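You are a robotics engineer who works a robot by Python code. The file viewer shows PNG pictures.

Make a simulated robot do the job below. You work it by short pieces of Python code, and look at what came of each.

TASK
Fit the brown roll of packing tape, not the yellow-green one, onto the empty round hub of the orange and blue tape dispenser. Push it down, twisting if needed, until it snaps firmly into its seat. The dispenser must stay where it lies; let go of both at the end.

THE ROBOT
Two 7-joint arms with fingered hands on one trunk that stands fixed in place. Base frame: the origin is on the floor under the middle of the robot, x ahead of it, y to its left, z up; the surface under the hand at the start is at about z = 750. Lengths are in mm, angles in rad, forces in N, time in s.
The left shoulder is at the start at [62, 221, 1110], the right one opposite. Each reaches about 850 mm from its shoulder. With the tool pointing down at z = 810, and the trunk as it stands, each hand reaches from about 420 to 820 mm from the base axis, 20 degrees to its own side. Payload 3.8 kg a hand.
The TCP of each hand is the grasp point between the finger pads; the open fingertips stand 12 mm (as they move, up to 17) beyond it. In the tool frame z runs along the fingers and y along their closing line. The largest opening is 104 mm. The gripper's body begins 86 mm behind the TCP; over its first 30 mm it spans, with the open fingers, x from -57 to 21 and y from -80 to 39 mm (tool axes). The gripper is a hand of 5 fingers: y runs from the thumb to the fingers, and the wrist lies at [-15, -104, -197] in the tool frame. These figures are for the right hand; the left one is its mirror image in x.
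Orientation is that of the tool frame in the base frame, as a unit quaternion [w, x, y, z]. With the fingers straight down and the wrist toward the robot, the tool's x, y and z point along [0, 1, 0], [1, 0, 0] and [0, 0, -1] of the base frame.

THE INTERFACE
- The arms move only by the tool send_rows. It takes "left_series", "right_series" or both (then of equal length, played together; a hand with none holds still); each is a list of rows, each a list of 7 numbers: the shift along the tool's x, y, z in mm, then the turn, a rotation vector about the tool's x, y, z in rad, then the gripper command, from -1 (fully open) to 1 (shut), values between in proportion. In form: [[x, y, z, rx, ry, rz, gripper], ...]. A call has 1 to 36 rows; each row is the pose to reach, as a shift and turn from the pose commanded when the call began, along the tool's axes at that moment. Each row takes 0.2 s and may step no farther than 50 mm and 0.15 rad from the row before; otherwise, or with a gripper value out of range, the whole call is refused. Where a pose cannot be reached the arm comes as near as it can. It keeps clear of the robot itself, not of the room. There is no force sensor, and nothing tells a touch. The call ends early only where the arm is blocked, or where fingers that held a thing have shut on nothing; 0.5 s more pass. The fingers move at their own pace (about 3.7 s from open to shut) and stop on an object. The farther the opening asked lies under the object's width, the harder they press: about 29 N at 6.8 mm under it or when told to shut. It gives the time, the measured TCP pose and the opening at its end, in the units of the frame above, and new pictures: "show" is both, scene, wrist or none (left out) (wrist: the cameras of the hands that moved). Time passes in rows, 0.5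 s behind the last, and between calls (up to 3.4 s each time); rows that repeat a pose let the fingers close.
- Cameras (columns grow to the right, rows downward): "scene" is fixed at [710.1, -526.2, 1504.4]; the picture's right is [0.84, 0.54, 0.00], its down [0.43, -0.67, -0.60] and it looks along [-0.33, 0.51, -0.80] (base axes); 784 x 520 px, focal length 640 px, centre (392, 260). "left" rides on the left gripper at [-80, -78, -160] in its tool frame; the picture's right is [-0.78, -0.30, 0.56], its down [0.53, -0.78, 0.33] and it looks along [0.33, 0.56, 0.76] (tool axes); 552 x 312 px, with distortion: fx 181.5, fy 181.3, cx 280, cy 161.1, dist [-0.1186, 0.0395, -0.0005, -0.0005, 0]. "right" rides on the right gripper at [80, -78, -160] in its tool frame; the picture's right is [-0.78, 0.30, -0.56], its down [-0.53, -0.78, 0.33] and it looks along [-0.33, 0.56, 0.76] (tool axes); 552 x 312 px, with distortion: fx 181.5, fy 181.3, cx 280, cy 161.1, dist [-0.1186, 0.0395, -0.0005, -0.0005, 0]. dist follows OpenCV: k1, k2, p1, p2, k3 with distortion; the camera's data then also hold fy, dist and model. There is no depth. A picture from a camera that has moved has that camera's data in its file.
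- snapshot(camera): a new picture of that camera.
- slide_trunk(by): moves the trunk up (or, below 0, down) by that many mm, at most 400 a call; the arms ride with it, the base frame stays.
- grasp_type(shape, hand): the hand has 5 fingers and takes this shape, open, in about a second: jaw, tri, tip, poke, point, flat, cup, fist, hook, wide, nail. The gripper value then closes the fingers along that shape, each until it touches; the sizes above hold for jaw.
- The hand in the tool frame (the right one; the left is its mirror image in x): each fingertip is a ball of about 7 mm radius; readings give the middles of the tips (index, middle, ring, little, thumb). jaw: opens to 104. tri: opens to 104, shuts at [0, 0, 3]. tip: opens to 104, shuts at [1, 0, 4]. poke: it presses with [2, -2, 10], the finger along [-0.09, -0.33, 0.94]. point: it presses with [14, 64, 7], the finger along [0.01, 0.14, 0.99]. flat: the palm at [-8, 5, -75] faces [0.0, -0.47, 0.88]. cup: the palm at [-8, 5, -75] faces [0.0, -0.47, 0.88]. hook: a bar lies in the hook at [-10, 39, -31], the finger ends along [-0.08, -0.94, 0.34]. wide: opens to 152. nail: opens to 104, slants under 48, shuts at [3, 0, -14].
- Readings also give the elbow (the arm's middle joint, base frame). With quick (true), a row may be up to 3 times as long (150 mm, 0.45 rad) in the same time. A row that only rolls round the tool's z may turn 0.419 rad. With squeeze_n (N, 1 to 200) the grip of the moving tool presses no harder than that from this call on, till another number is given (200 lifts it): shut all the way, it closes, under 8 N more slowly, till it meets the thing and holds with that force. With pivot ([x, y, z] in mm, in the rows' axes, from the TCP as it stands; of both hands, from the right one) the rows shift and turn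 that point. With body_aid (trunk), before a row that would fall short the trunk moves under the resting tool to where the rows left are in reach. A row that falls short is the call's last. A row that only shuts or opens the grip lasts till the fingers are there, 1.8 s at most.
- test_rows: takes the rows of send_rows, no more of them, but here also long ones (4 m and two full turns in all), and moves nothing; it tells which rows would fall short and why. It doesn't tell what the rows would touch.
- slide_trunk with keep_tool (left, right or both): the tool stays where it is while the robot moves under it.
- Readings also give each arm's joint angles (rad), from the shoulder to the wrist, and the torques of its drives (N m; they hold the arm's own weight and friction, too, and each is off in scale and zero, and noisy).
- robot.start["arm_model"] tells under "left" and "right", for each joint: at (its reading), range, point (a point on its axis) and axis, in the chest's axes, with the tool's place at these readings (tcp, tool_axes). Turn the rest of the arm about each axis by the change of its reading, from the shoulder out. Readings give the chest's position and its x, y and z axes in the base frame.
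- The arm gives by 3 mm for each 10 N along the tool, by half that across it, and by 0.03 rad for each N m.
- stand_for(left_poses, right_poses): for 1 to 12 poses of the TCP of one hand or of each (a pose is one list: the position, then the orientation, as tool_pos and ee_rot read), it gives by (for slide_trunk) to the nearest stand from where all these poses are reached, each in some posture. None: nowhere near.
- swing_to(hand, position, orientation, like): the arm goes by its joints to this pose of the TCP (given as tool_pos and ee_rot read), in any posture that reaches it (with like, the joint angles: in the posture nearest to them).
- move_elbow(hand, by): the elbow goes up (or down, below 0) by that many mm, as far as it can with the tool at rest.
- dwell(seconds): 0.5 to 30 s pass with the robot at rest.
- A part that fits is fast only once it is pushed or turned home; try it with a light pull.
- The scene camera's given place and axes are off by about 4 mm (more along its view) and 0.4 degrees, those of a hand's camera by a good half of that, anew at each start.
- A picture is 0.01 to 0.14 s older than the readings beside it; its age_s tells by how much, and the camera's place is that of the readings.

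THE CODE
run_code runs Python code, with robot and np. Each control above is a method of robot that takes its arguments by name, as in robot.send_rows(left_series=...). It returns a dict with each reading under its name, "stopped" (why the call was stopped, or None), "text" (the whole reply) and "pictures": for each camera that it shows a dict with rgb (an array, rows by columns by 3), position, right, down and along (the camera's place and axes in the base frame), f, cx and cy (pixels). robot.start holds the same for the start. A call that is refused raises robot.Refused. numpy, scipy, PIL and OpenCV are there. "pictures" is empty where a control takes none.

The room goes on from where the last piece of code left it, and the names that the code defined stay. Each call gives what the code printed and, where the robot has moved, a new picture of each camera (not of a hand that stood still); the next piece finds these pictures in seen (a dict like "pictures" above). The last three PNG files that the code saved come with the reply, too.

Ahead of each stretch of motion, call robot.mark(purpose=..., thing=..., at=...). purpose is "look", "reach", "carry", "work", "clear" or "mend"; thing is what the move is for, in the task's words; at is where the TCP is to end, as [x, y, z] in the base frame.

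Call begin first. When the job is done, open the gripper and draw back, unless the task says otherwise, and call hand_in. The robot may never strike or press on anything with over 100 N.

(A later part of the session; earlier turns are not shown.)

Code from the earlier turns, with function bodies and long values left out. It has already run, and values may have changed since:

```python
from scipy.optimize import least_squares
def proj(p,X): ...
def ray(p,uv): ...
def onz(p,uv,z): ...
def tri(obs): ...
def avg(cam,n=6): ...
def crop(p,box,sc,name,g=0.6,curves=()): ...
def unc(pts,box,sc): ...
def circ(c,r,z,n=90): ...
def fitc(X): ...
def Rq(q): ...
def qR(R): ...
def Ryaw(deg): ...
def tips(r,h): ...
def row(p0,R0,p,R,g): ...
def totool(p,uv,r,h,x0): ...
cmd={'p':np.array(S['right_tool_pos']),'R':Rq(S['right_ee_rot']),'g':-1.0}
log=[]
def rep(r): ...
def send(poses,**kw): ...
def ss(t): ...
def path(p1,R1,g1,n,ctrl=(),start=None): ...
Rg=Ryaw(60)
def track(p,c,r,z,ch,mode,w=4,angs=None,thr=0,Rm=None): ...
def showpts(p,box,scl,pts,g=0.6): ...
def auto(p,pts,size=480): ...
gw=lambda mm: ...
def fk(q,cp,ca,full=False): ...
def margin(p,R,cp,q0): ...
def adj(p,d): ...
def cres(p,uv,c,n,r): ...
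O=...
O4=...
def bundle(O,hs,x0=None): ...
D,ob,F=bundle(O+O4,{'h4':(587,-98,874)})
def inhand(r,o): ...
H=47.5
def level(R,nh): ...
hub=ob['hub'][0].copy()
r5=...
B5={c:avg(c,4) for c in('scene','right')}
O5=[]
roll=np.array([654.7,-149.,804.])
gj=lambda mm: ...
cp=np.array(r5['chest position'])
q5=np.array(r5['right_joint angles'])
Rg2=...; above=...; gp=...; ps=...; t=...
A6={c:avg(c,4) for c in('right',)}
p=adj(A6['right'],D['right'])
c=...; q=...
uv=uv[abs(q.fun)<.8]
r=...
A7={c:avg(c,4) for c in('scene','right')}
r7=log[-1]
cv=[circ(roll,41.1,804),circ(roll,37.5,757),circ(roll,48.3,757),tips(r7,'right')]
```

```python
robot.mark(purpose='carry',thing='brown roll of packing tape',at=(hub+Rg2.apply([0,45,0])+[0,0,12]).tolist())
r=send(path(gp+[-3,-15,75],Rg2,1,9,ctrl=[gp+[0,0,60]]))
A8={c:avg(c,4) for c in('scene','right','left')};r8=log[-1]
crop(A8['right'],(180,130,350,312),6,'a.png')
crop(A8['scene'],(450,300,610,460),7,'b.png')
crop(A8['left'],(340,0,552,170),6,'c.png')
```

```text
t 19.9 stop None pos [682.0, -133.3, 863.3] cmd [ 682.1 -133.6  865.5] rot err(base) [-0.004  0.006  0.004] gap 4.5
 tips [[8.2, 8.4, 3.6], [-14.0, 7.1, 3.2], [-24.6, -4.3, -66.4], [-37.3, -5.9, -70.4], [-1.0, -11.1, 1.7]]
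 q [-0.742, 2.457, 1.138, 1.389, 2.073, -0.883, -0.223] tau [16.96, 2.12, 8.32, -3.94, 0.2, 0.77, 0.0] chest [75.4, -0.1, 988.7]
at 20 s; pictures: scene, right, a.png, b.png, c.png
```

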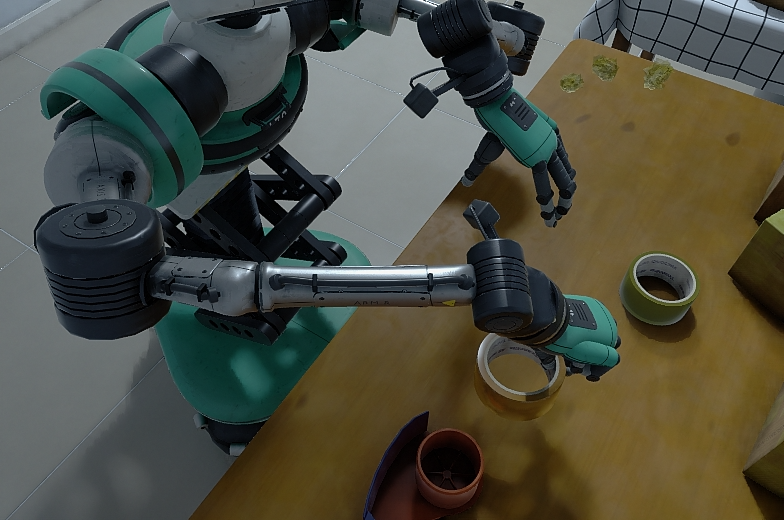

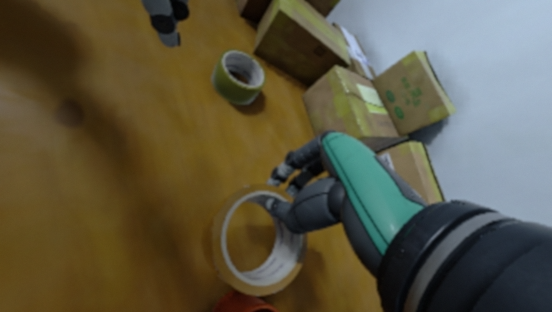

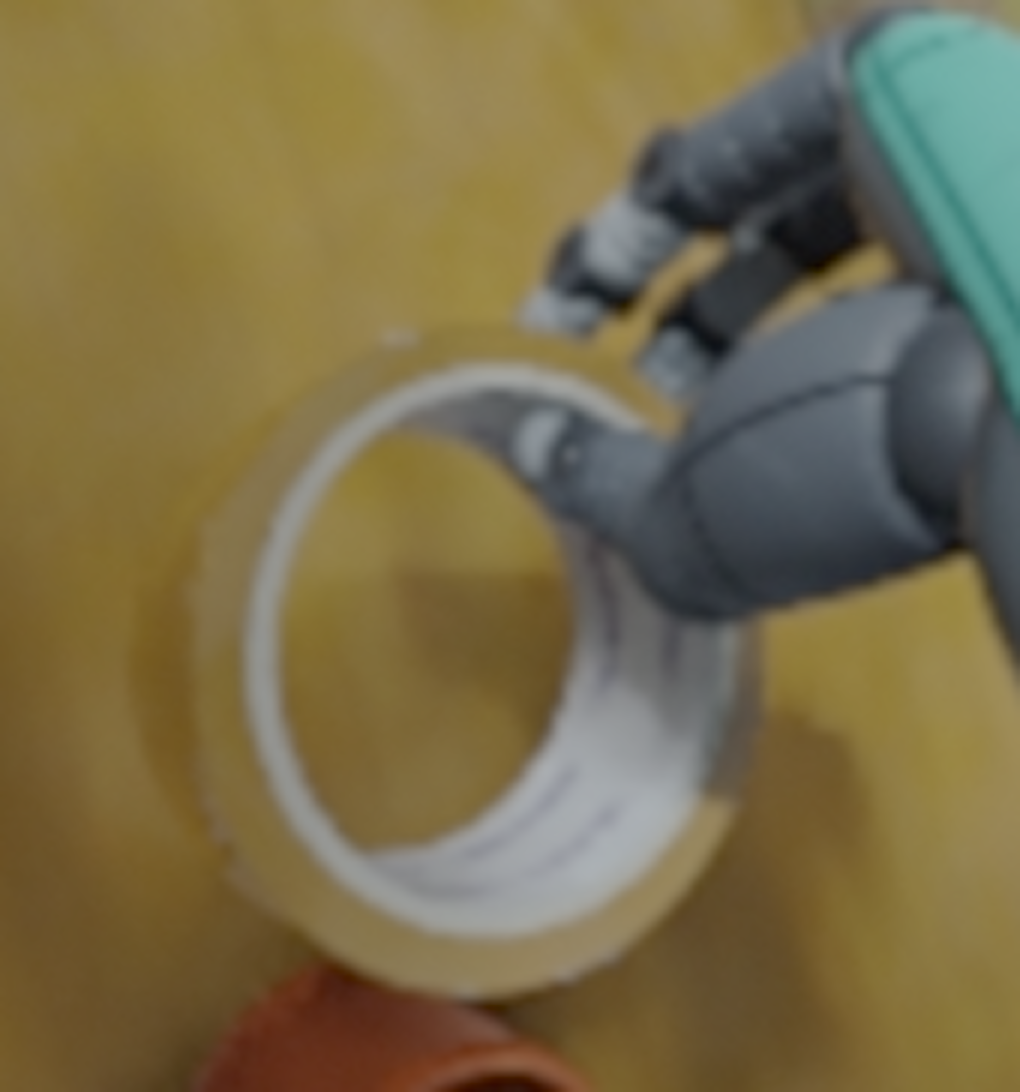

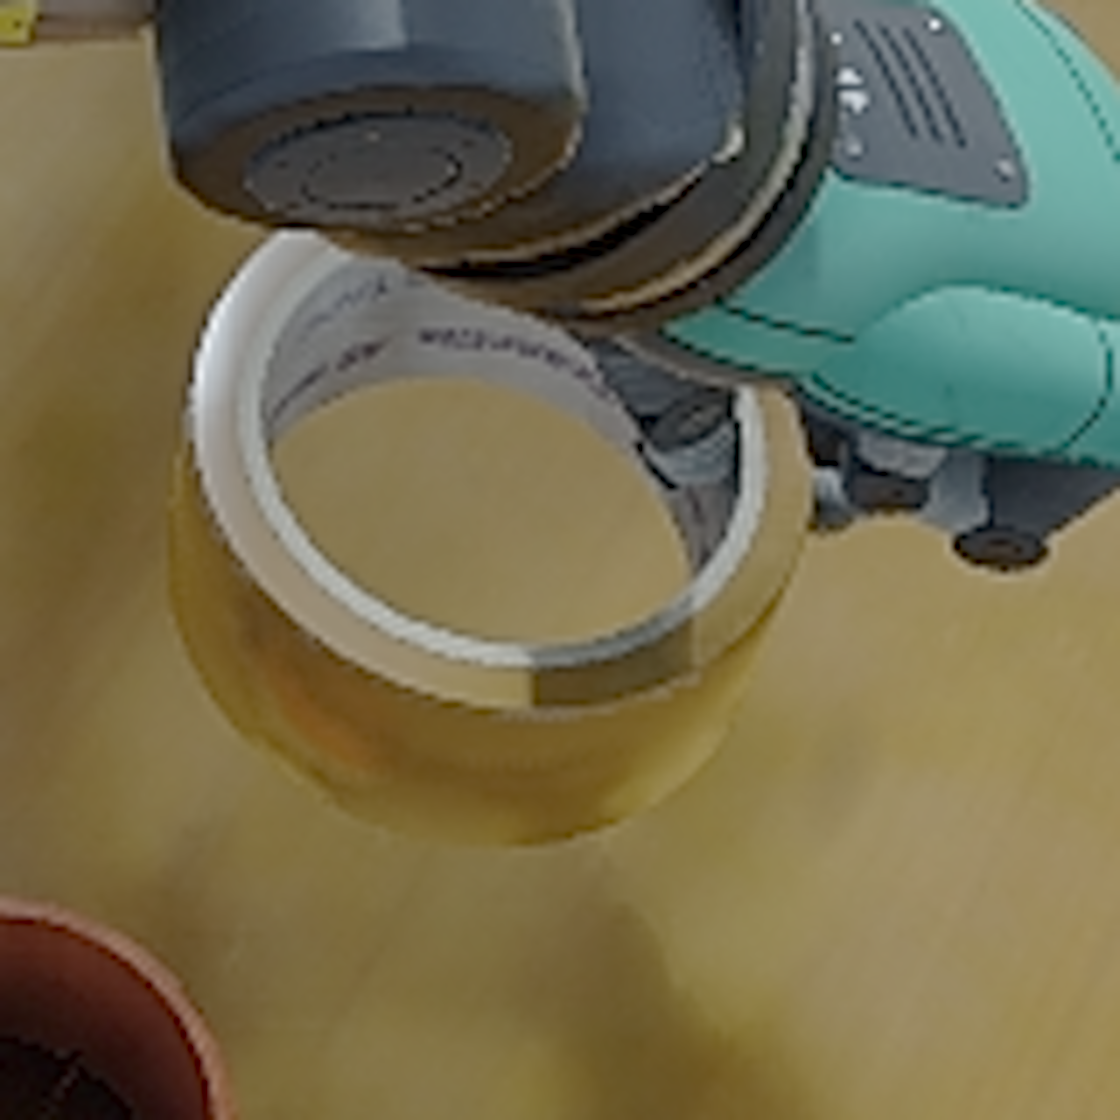

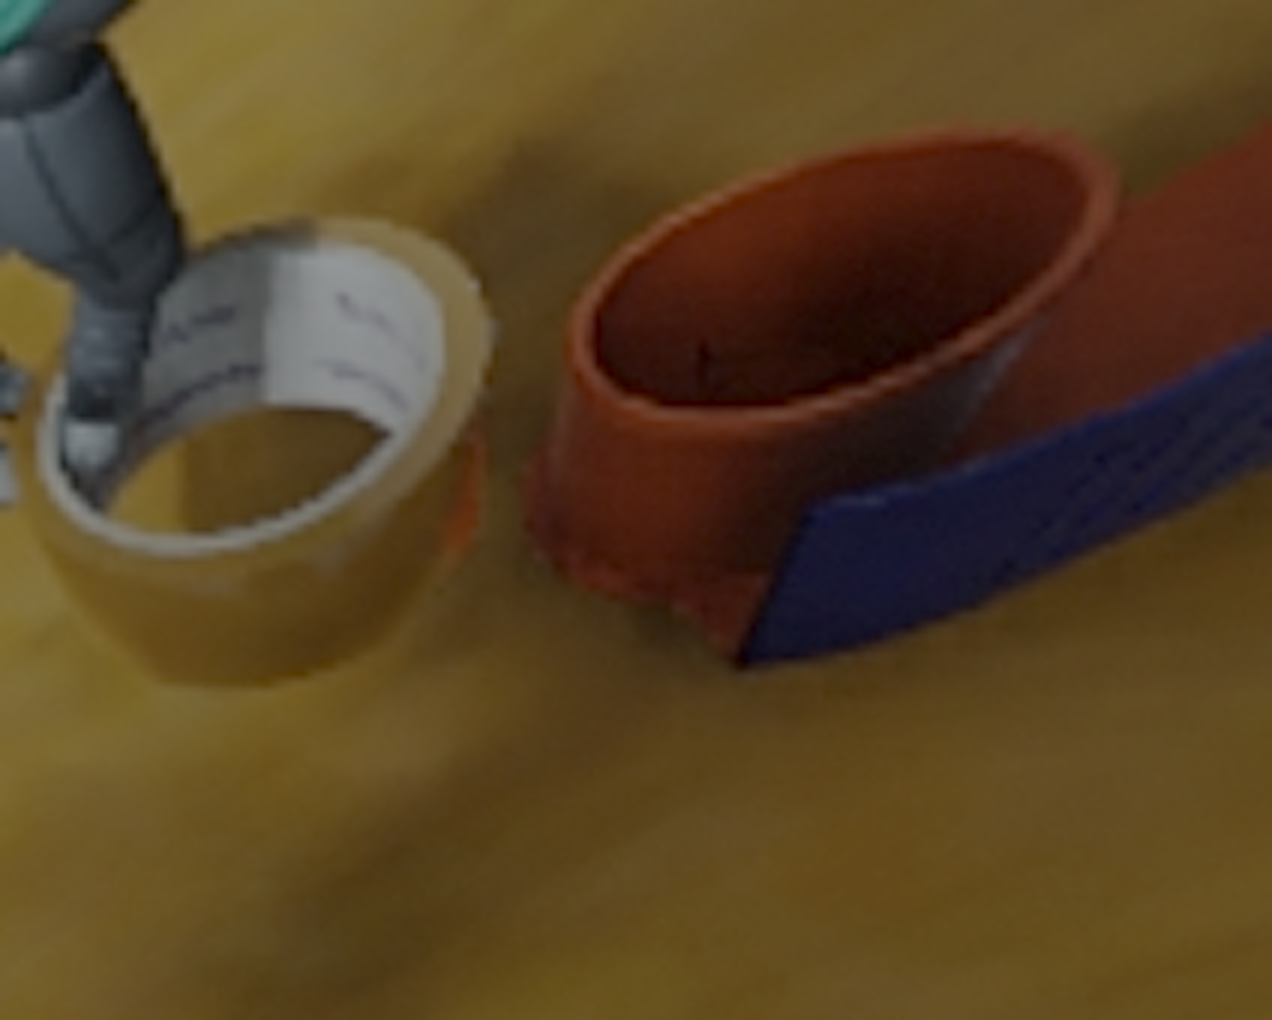

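```python
b=(180,130)
O8=[('right',A8['right'],'h8','core',unc([(640,420),(570,378),(490,364),(400,385),(325,445),(270,535),(246,650),(260,760),(310,855),(390,915),(490,938),(580,912),(650,860),(698,797)],b,6)),
    ('right',A8['right'],'h8','in',unc([(385,428),(335,470),(295,550),(278,650),(290,745),(330,822)],b,6)),
    ('right',A8['right'],'h8','inb',unc([(410,429),(470,443),(565,545),(578,620),(560,710),(515,785),(450,832),(390,849)],b,6))]
b=(450,300)
O8+=[('scene',A8['scene'],'h8','inb',unc([(290,425),(350,390),(440,377),(530,392),(610,435),(680,525),(693,570)],b,7)),
     ('scene',A8['scene'],'h8','in',unc([(275,335),(260,400),(275,470),(320,545),(400,611),(480,640),(560,644),(640,622),(700,572),(737,490),(738,420)],b,7)),
     ('scene',A8['scene'],'h8','core',unc([(241,430),(268,510),(320,575),(400,633),(500,665),(590,662),(670,630),(730,570),(763,490),(762,410)],b,7)),
     ('scene',A8['scene'],'h8','outb',unc([(168,540),(185,635),(235,725),(320,797),(420,838),(520,847),(610,825)],b,7))]
b=(340,0)
O8+=[('left',A8['left'],'h8','core',unc([(42,440),(52,500),(100,540),(180,557),(270,540),(350,500),(415,432),(446,350),(435,290),(395,255),(330,240)],b,6)),
     ('left',A8['left'],'h8','inb',unc([(115,490),(165,445),(230,415),(300,406),(360,415),(390,430)],b,6)),
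     ('left',A8['left'],'hub','rim',unc([(582,345),(600,392),(660,416),(740,421),(840,406),(940,362),(1030,295),(1085,235),(1104,185),(1075,145),(1000,132),(900,140),(790,170),(690,220),(615,285)],b,6))]
b=(200,150)
O8+=[('right',B5['right'],'hub','rimin',unc([(438,1100),(438,1020),(465,920),(520,855),(595,828),(665,850)],b,7))]
Oall=O+O4+O5+O8
D,ob,F=bundle(Oall,{'h4':(587,-98,874),'t5':roll,'h8':(648,-162,877)})
print(inhand(r8,ob['h8']))
def ring(o,r,h,n=72):
    c,nn=o;u=np.cross([0,1,0],nn);u/=np.linalg.norm(u);v=np.cross(nn,u);a=np.linspace(0,2*np.pi,n,endpoint=False)
    return c-nn*h+r*(np.outer(np.cos(a),u)+np.outer(np.sin(a),v))
cv=[ring(ob['h8'],*F[k]) for k in('core','inb','outb')]+[ring(ob['hub'],*F['rim'])]
crop(adj(A8['right'],D['right']),(180,130,350,312),5,'a.png',curves=cv)
crop(adj(A8['scene'],D['scene']),(400,320,600,520),5,'b.png',curves=cv)
crop(adj(A8['left'],D['left']),(340,0,552,140),6,'c.png',curves=cv)
```

```text
rms 0.7192642415327857
{'scene': array([ 2.003,  2.352, -5.352,  0.001,  0.001, -0.012]), 'left': array([ 1.078, -1.506,  0.071, -0.013, -0.004, -0.001]), 'right': array([-2.787, -0.911, -1.707,  0.005,  0.009, -0.005])}
{'roll0': (array([580.025, -58.952, 798.127]), array([0., 0., 1.])), 'hub': (array([ 633.028, -278.947,  807.462]), array([0., 0., 1.])), 'h4': (array([588.302, -97.511, 872.733]), array([ 0.   , -0.034,  0.999])), 't5': (array([ 657.962, -145.561,  795.927]), array([-0.008, -0.009,  1.   ])), 'h8': (array([ 650.87 , -161.372,  871.499]), array([-0.043,  0.004,  0.999]))}
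[47.524 37.717 41.689 49.093 34.919]
(array([  2.34, -41.91,  -7.9 ]), array([ 0.034, -0.034, -0.999]))
at 20 s; pictures: a.png, b.png, c.png
```

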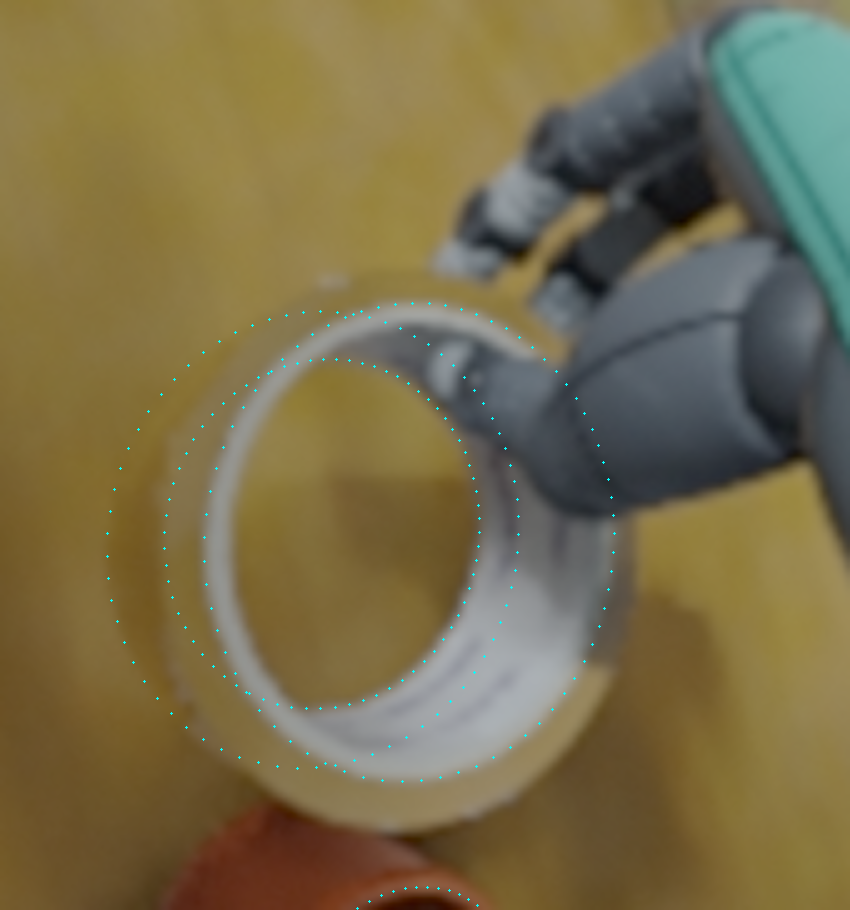

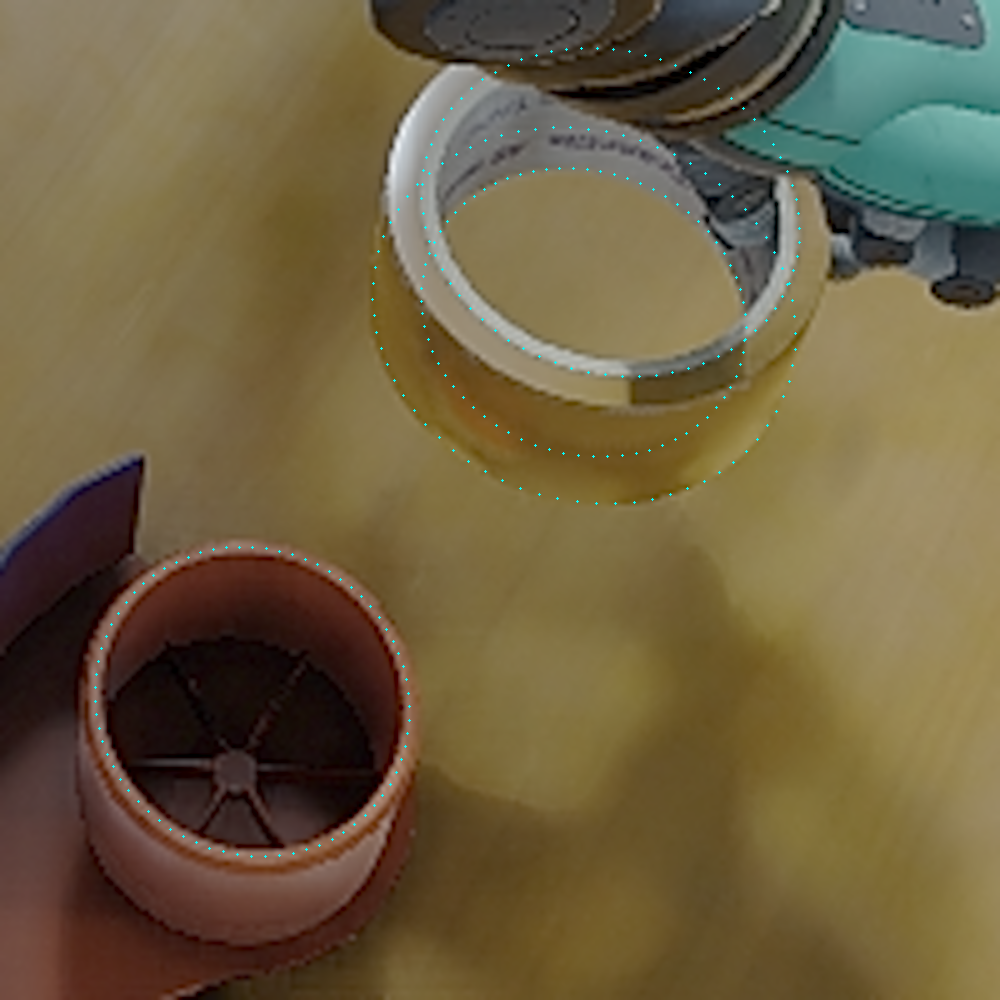

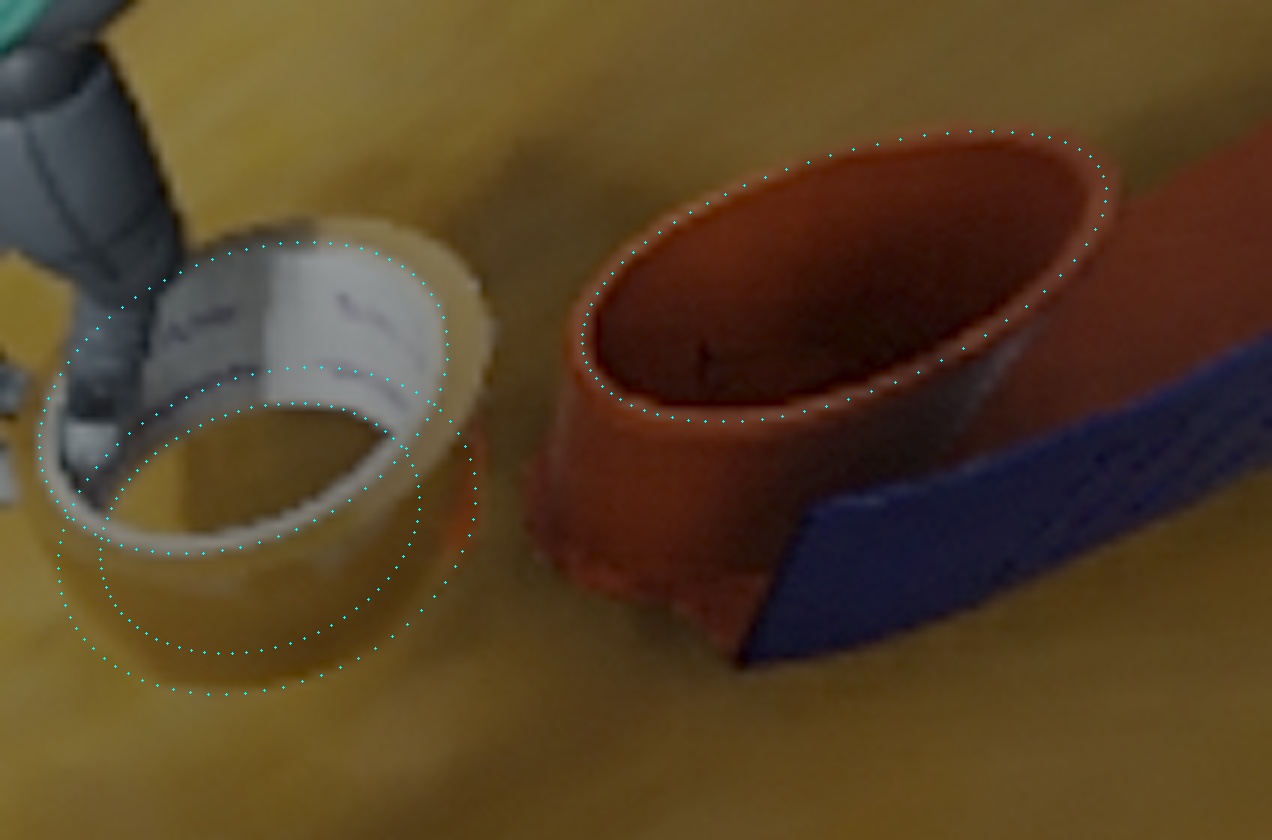

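```python
def bundle(O,hs):
    names=list(hs);pics=[]
    for nm,p,*_ in O:
        k=tuple(p['position'].round(2))
        if nm!='scene' and k not in pics:pics.append(k)
    n0=29+5*len(names)
    def un(x):
        D={'scene':x[0:6],'left':x[6:12],'right':x[12:18]}
        ob={'roll0':(x[18:21],np.array([0,0,1.])),'hub':(x[21:24],np.array([0,0,1.]))}
        H,ri,rc,ro,rh=x[24:29]
        for i,n in enumerate(names):
            y=x[29+5*i:34+5*i];v=np.r_[y[3:],1];ob[n]=(y[:3],v/np.linalg.norm(v))
        F={'core':(rc,0),'in':(ri,0),'out':(ro,0),'inb':(ri,H),'outb':(ro,H),'rim':(rh,0),'rimin':(rh-1.9,0)}
        def cam(nm,p):
            k=tuple(p['position'].round(2))
            return adj(p,D[nm]+(x[n0+6*pics.index(k):][:6] if k in pics else 0))
        return D,ob,F,cam
    def f(x):
        D,ob,F,cam=un(x);R=[]
        for nm,p,o,k,uv in O:
            c,n=ob[o];r,h=F[k];R.append(cres(cam(nm,p),uv,c-n*h,n,r)/0.35*min(1,np.sqrt(8/len(uv))))
        R+=[x[0:6]/[3,3,5,.005,.005,.005],x[6:12]/[2,2,2,.003,.003,.003],x[12:18]/[2,2,2,.003,.003,.003],[(x[20]-x[24]-750)/4]]
        R+=[x[n0:]/np.tile([.8,.8,.8,.003,.003,.003],len(pics)),[(ob['t5'][0][2]-x[20])/.2],ob['t5'][1][:2]/.002]
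        return np.concatenate(R)
    x0=np.r_[np.zeros(18),579,-60,800,631,-279,810,48,38,41,48.5,34.6,np.concatenate([np.r_[hs[n],0,0] for n in names]),np.zeros(6*len(pics))]
    s=least_squares(f,x0,x_scale='jac',max_nfev=15);D,ob,F,cam=un(s.x)
    print('rms',np.sqrt(np.mean(s.fun**2)));print(D);[print(k,v) for k,v in ob.items()];print(s.x[24:29]);return D,ob,F,cam
Oall=O+O5+O8
D,ob,F,cam=bundle(Oall,{'t5':roll,'h8':(648,-162,875)})
ch=cmd['R'].inv().apply(ob['h8'][0]-cmd['p']);nh=cmd['R'].inv().apply(ob['h8'][1]);print(ch,nh)
hub=ob['hub'][0].copy();Rl=level(Rg,nh)
tp=hub+[0,0,H+12]-Rl.apply(ch);print(tp)
ps=path(tp,Rl,1,11,ctrl=[(cmd['p']+tp)/2+[0,0,10]])
t=robot.test_rows(right_series=[row(cmd['p'],cmd['R'],*x) for x in ps+[(tp-[0,0,40],Rl,0)]]);print(t['text'])
if 'every row is in reach' in t['text']:
    r=send(ps)
    A9={c:avg(c,4) for c in('scene','left','right')};r9=log[-1]
    crop(A9['right'],(170,160,330,312),7,'a.png')
    crop(A9['left'],(400,0,552,130),8,'b.png')
    crop(A9['scene'],(380,370,540,520),7,'c.png')
```

```text
rms 0.6089752988954616
{'scene': array([-0.115,  0.256, -2.443, -0.001,  0.005, -0.007]), 'left': array([ 1.431, -0.752,  1.546, -0.004, -0.002,  0.   ]), 'right': array([-1.08 , -2.603, -1.714, -0.003,  0.005, -0.001])}
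roll0 (array([581.078, -58.981, 797.472]), array([0., 0., 1.]))
hub (array([ 632.6  , -279.131,  808.562]), array([0., 0., 1.]))
t5 (array([ 658.643, -146.44 ,  797.36 ]), array([-0.001, -0.   ,  1.   ]))
h8 (array([ 650.733, -162.289,  872.853]), array([-0.044,  0.009,  0.999]))
[47.837 37.716 41.66  48.927 34.76 ]
[  1.893 -42.474  -7.353] [ 0.038 -0.025 -0.999]
[ 655.118 -243.317  859.576]
every row is in reach
right fingertips at the last pose, as now bent (base frame): [[651.0, -231.0, 814.0], [670.0, -244.0, 814.0], [678.0, -258.0, 883.0], [687.0, -266.0, 887.0], [650.0, -253.0, 816.0]]
t 23.2 stop None pos [653.9, -242.4, 858.5] cmd [ 655.1 -243.3  859.6] rot err(base) [0.002 0.003 0.005] gap 4.8
 tips [[7.0, 7.8, 3.5], [-12.2, 7.7, 3.3], [-24.6, -4.3, -66.4], [-37.3, -5.9, -70.4], [-2.2, -11.3, 2.7]]
 q [-0.819, 2.26, 1.229, 1.281, 2.257, -1.157, -0.766] tau [16.12, 3.05, 8.16, -2.56, 0.52, 0.58, 0.05] chest [75.3, -0.1, 988.7]
at 23 s; pictures: scene, right, a.png, b.png, c.png
```

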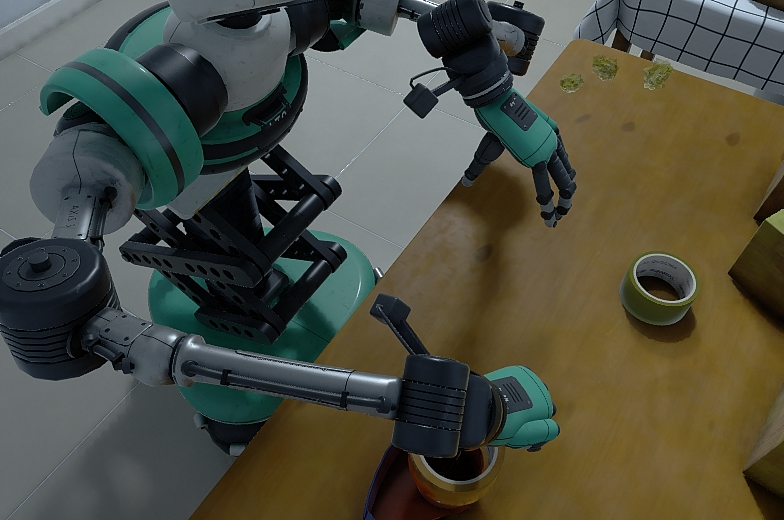

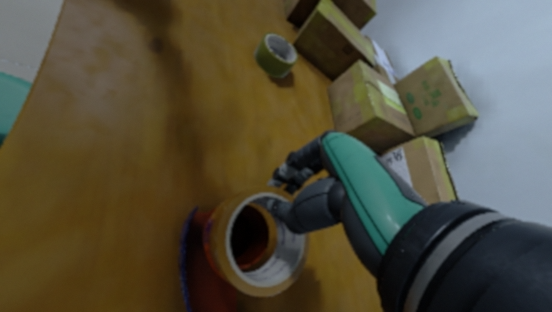

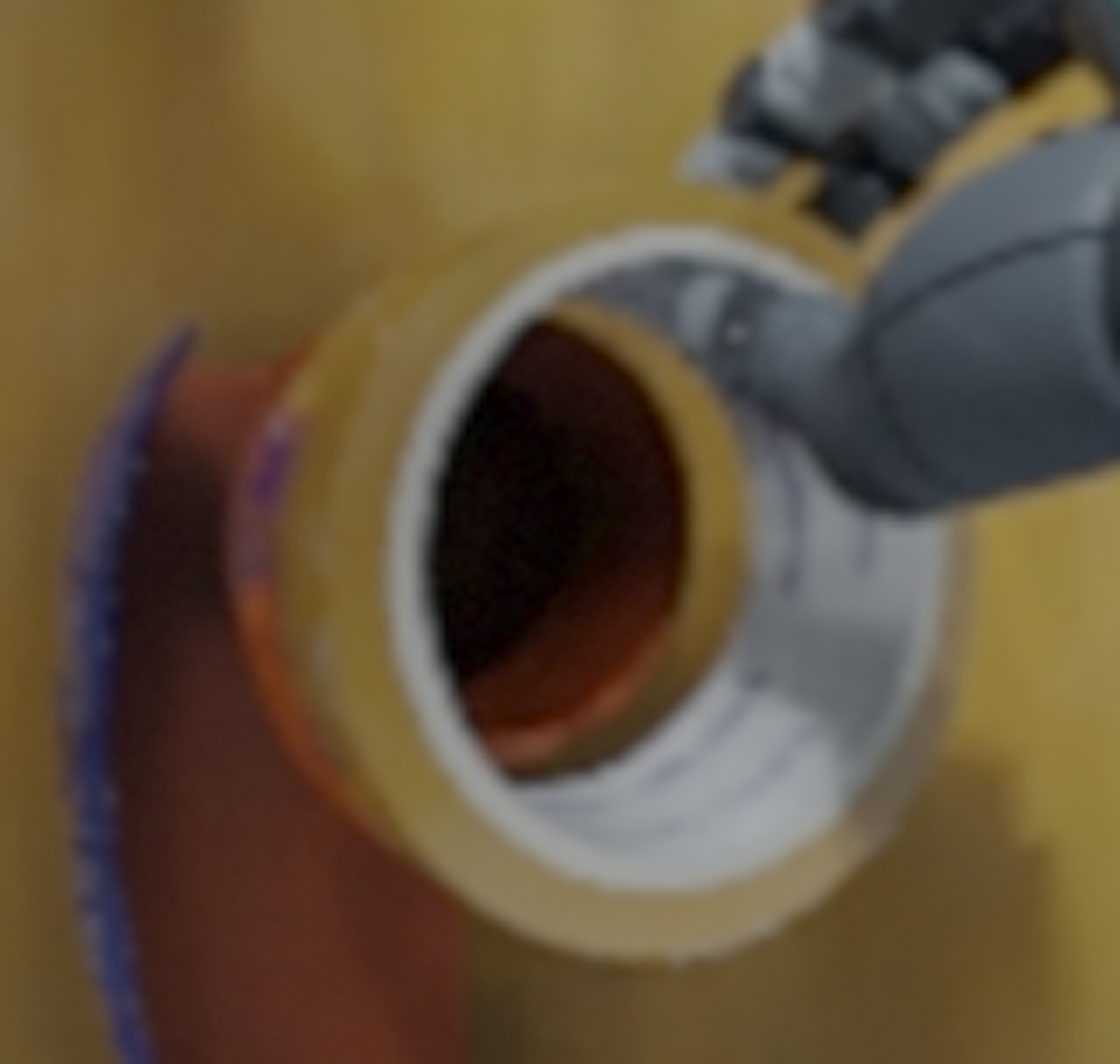

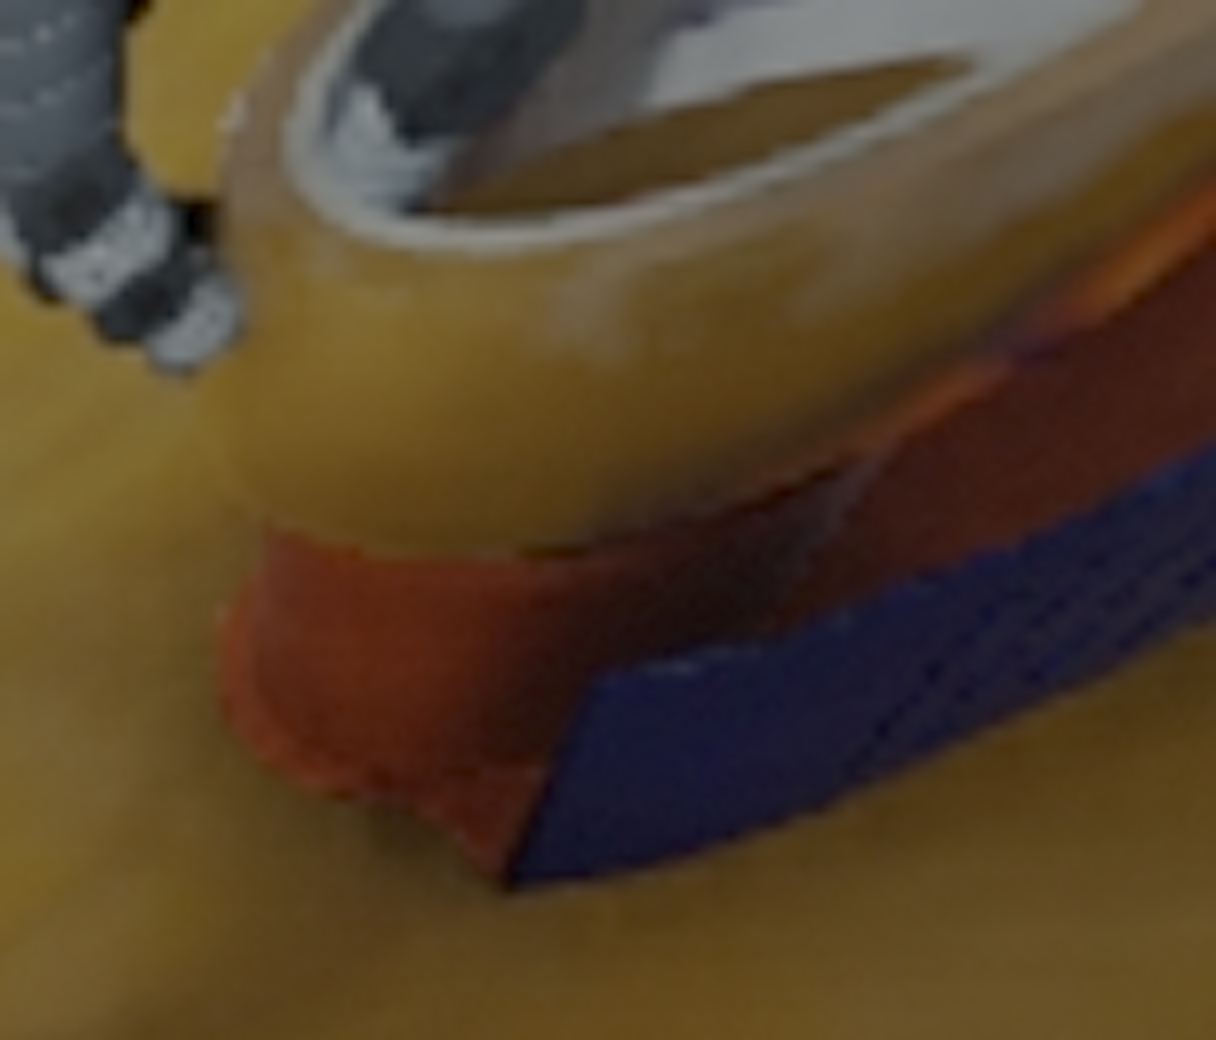

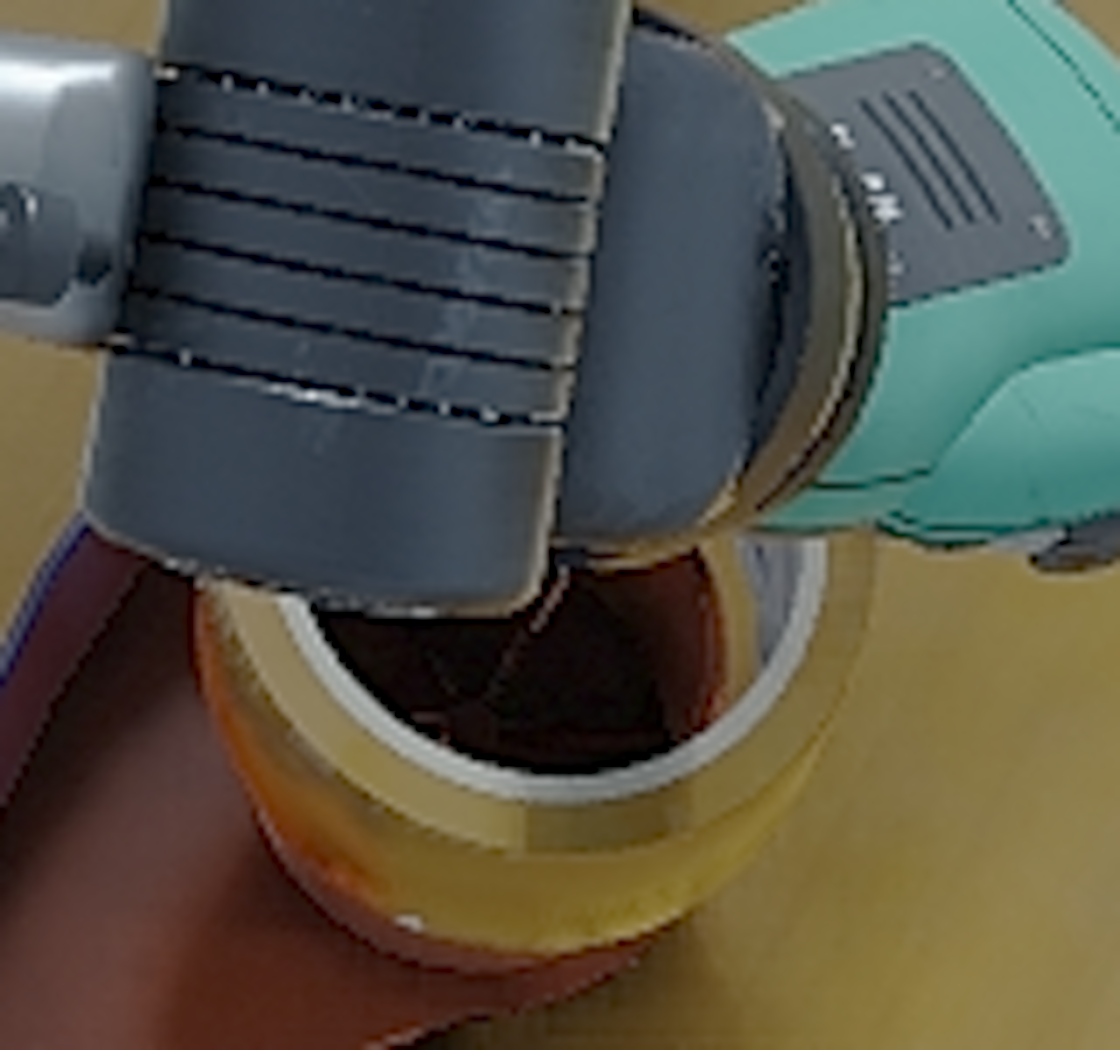

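```python
b=(170,160)
O9=[('right',A9['right'],'h9','core',unc([(820,280),(750,238),(670,225),(570,252),(480,320),(415,430),(388,560),(402,680),(455,790),(545,865),(655,892),(760,868),(845,805),(910,700),(945,570)],b,7)),
    ('right',A9['right'],'h9','in',unc([(530,320),(480,375),(440,460),(425,560),(440,660),(485,750)],b,7)),
    ('right',A9['right'],'h9','inb',unc([(580,300),(650,322),(725,400),(750,480),(751,560),(725,655),(665,730),(600,770),(535,785)],b,7)),
    ('right',A9['right'],'hub','rim',unc([(520,745),(570,730),(615,695),(655,640)],b,7))]
b=(380,370)
O9+=[('scene',A9['scene'],'h9','inb',unc([(742,560),(755,610),(760,655)],b,7)),
     ('scene',A9['scene'],'h9','in',unc([(315,615),(360,680),(430,738),(500,767),(570,774),(650,760),(725,712),(780,635),(803,555)],b,7)),
     ('scene',A9['scene'],'h9','core',unc([(283,610),(335,695),(420,763),(500,795),(570,802),(660,785),(740,735),(800,655),(826,555)],b,7)),
     ('scene',A9['scene'],'h9','outb',unc([(195,630),(220,730),(270,820),(350,892),(450,942),(550,955),(630,940),(700,905),(775,830)],b,7))]
b=(400,0)
O9+=[('left',A9['left'],'h9','core',unc([(330,30),(287,130),(305,200),(380,243),(490,254),(620,235),(760,195),(900,135),(1030,70),(1125,15)],b,8)),
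     ('left',A9['left'],'h9','inb',unc([(480,178),(570,138),(680,105),(800,75),(920,57)],b,8)),
     ('left',A9['left'],'h9','outb',unc([(280,528),(380,555),(480,562),(600,550),(740,510),(880,450),(1010,375),(1110,315),(1200,245)],b,8))]
print(A9['left']['position'],A8['left']['position'])
Oall=O+O5+O8+O9
HS={'t5':roll,'h8':(648,-162,875),'h9':hub+[0,0,60]}
D,ob,F,cam=bundle(Oall,HS)
c9,n9=ob['h9'];print('bottom - hub top',c9-n9*F['inb'][1]-ob['hub'][0])
cv=[ring(ob['h9'],*F[k]) for k in('core','inb','outb')]+[ring(ob['hub'],36.5,0.5)]
crop(cam('right',A9['right']),(170,160,330,312),6,'a.png',curves=cv)
crop(cam('scene',A9['scene']),(380,410,540,520),7,'b.png',curves=cv)
crop(cam('left',A9['left']),(400,0,552,130),7,'c.png',curves=cv)
```

```text
[ 462.2  -69.2 1075.8] [ 462.3  -69.1 1075.8]
rms 0.6493447419694669
{'scene': array([-0.358,  0.579, -1.57 , -0.001,  0.005, -0.006]), 'left': array([ 1.536, -0.991,  1.323, -0.003, -0.001,  0.001]), 'right': array([-1.315, -2.457, -1.775, -0.004,  0.006, -0.002])}
roll0 (array([580.587, -59.153, 798.093]), array([0., 0., 1.]))
hub (array([ 632.004, -279.155,  809.317]), array([0., 0., 1.]))
t5 (array([ 658.042, -146.606,  797.989]), array([-0., -0.,  1.]))
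h8 (array([ 650.203, -162.465,  873.418]), array([-0.044,  0.008,  0.999]))
h9 (array([ 636.841, -281.515,  867.903]), array([ 0.013, -0.011,  1.   ]))
[47.447 37.558 41.58  49.08  34.726]
bottom - hub top [ 4.224 -1.833 11.145]
at 23 s; pictures: a.png, b.png, c.png
```

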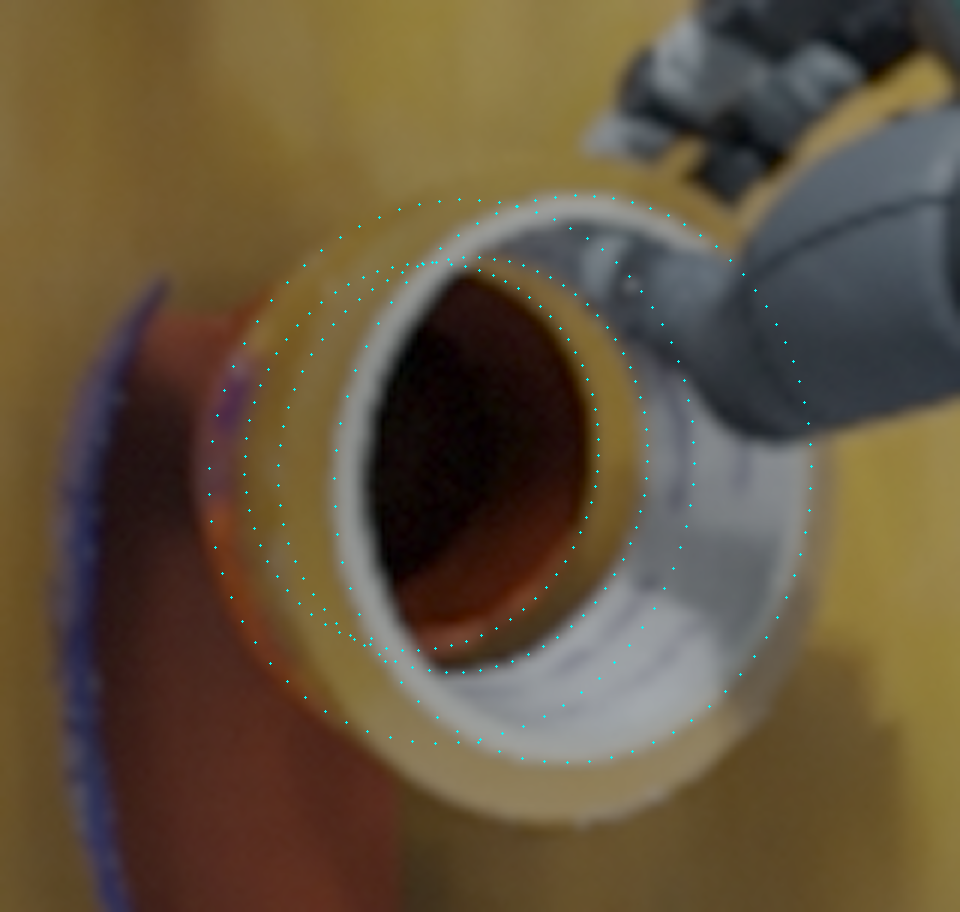

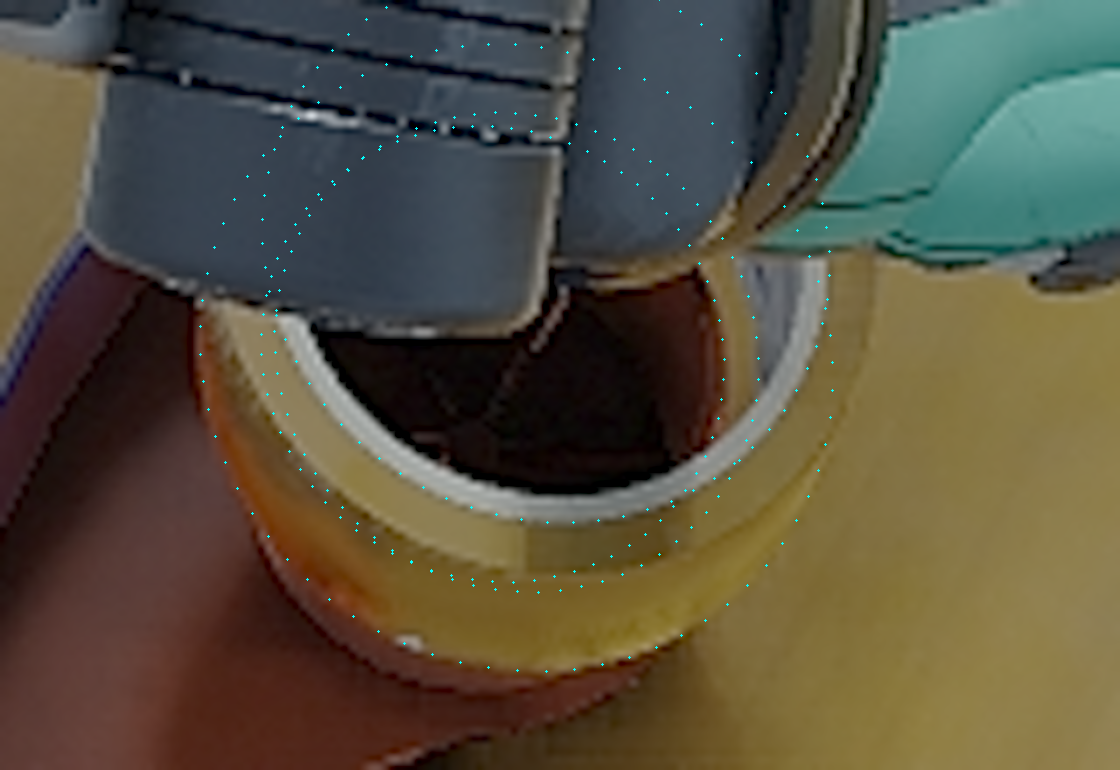

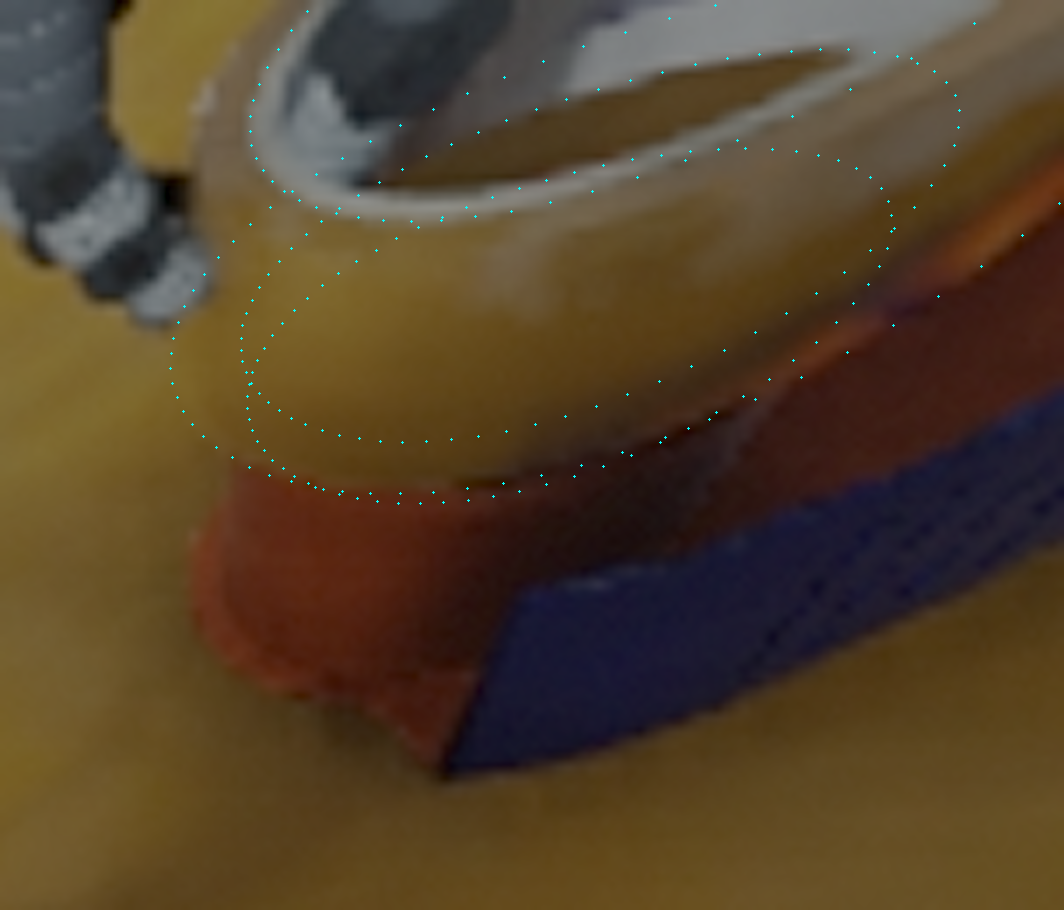

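```python
cb=cmd['R'].inv().apply(c9-n9*47.5-cmd['p']);nh=cmd['R'].inv().apply(n9);hub=ob['hub'][0].copy()
Rl=level(cmd['R'],nh);tp=hub+[0,0,2.5]-Rl.apply(cb)
r=send(path(tp,Rl,1,3))
A10={c:avg(c,4) for c in('scene','left','right')};r10=log[-1]
o=(hub+[0,0,50],np.array([0,0,1.]))
cv=[ring(o,*F[k]) for k in('core','inb','outb')]
crop(cam('right',A10['right']),(170,160,330,312),7,'a.png')
crop(cam('scene',A10['scene']),(380,410,540,520),7,'b.png',curves=cv)
pl=dict(cam('left',A9['left']));pl['fl']=A10['left']['fl']
crop(pl,(400,0,552,130),8,'c.png',curves=cv)
```

```text
t 24.1 stop None pos [650.7, -241.4, 849.4] cmd [ 650.4 -241.1  850.8] rot err(base) [-0.     0.007  0.004] gap 4.2
 tips [[7.5, 5.5, 2.9], [-8.9, 10.0, 4.1], [-24.6, -4.3, -66.4], [-37.3, -5.9, -70.4], [-5.4, -11.0, 2.6]]
 q [-0.817, 2.241, 1.216, 1.326, 2.234, -1.124, -0.752] tau [15.62, 3.0, 8.39, -2.54, 0.52, 0.63, 0.05] chest [75.4, -0.2, 988.7]
at 24 s; pictures: scene, right, a.png, b.png, c.png
```

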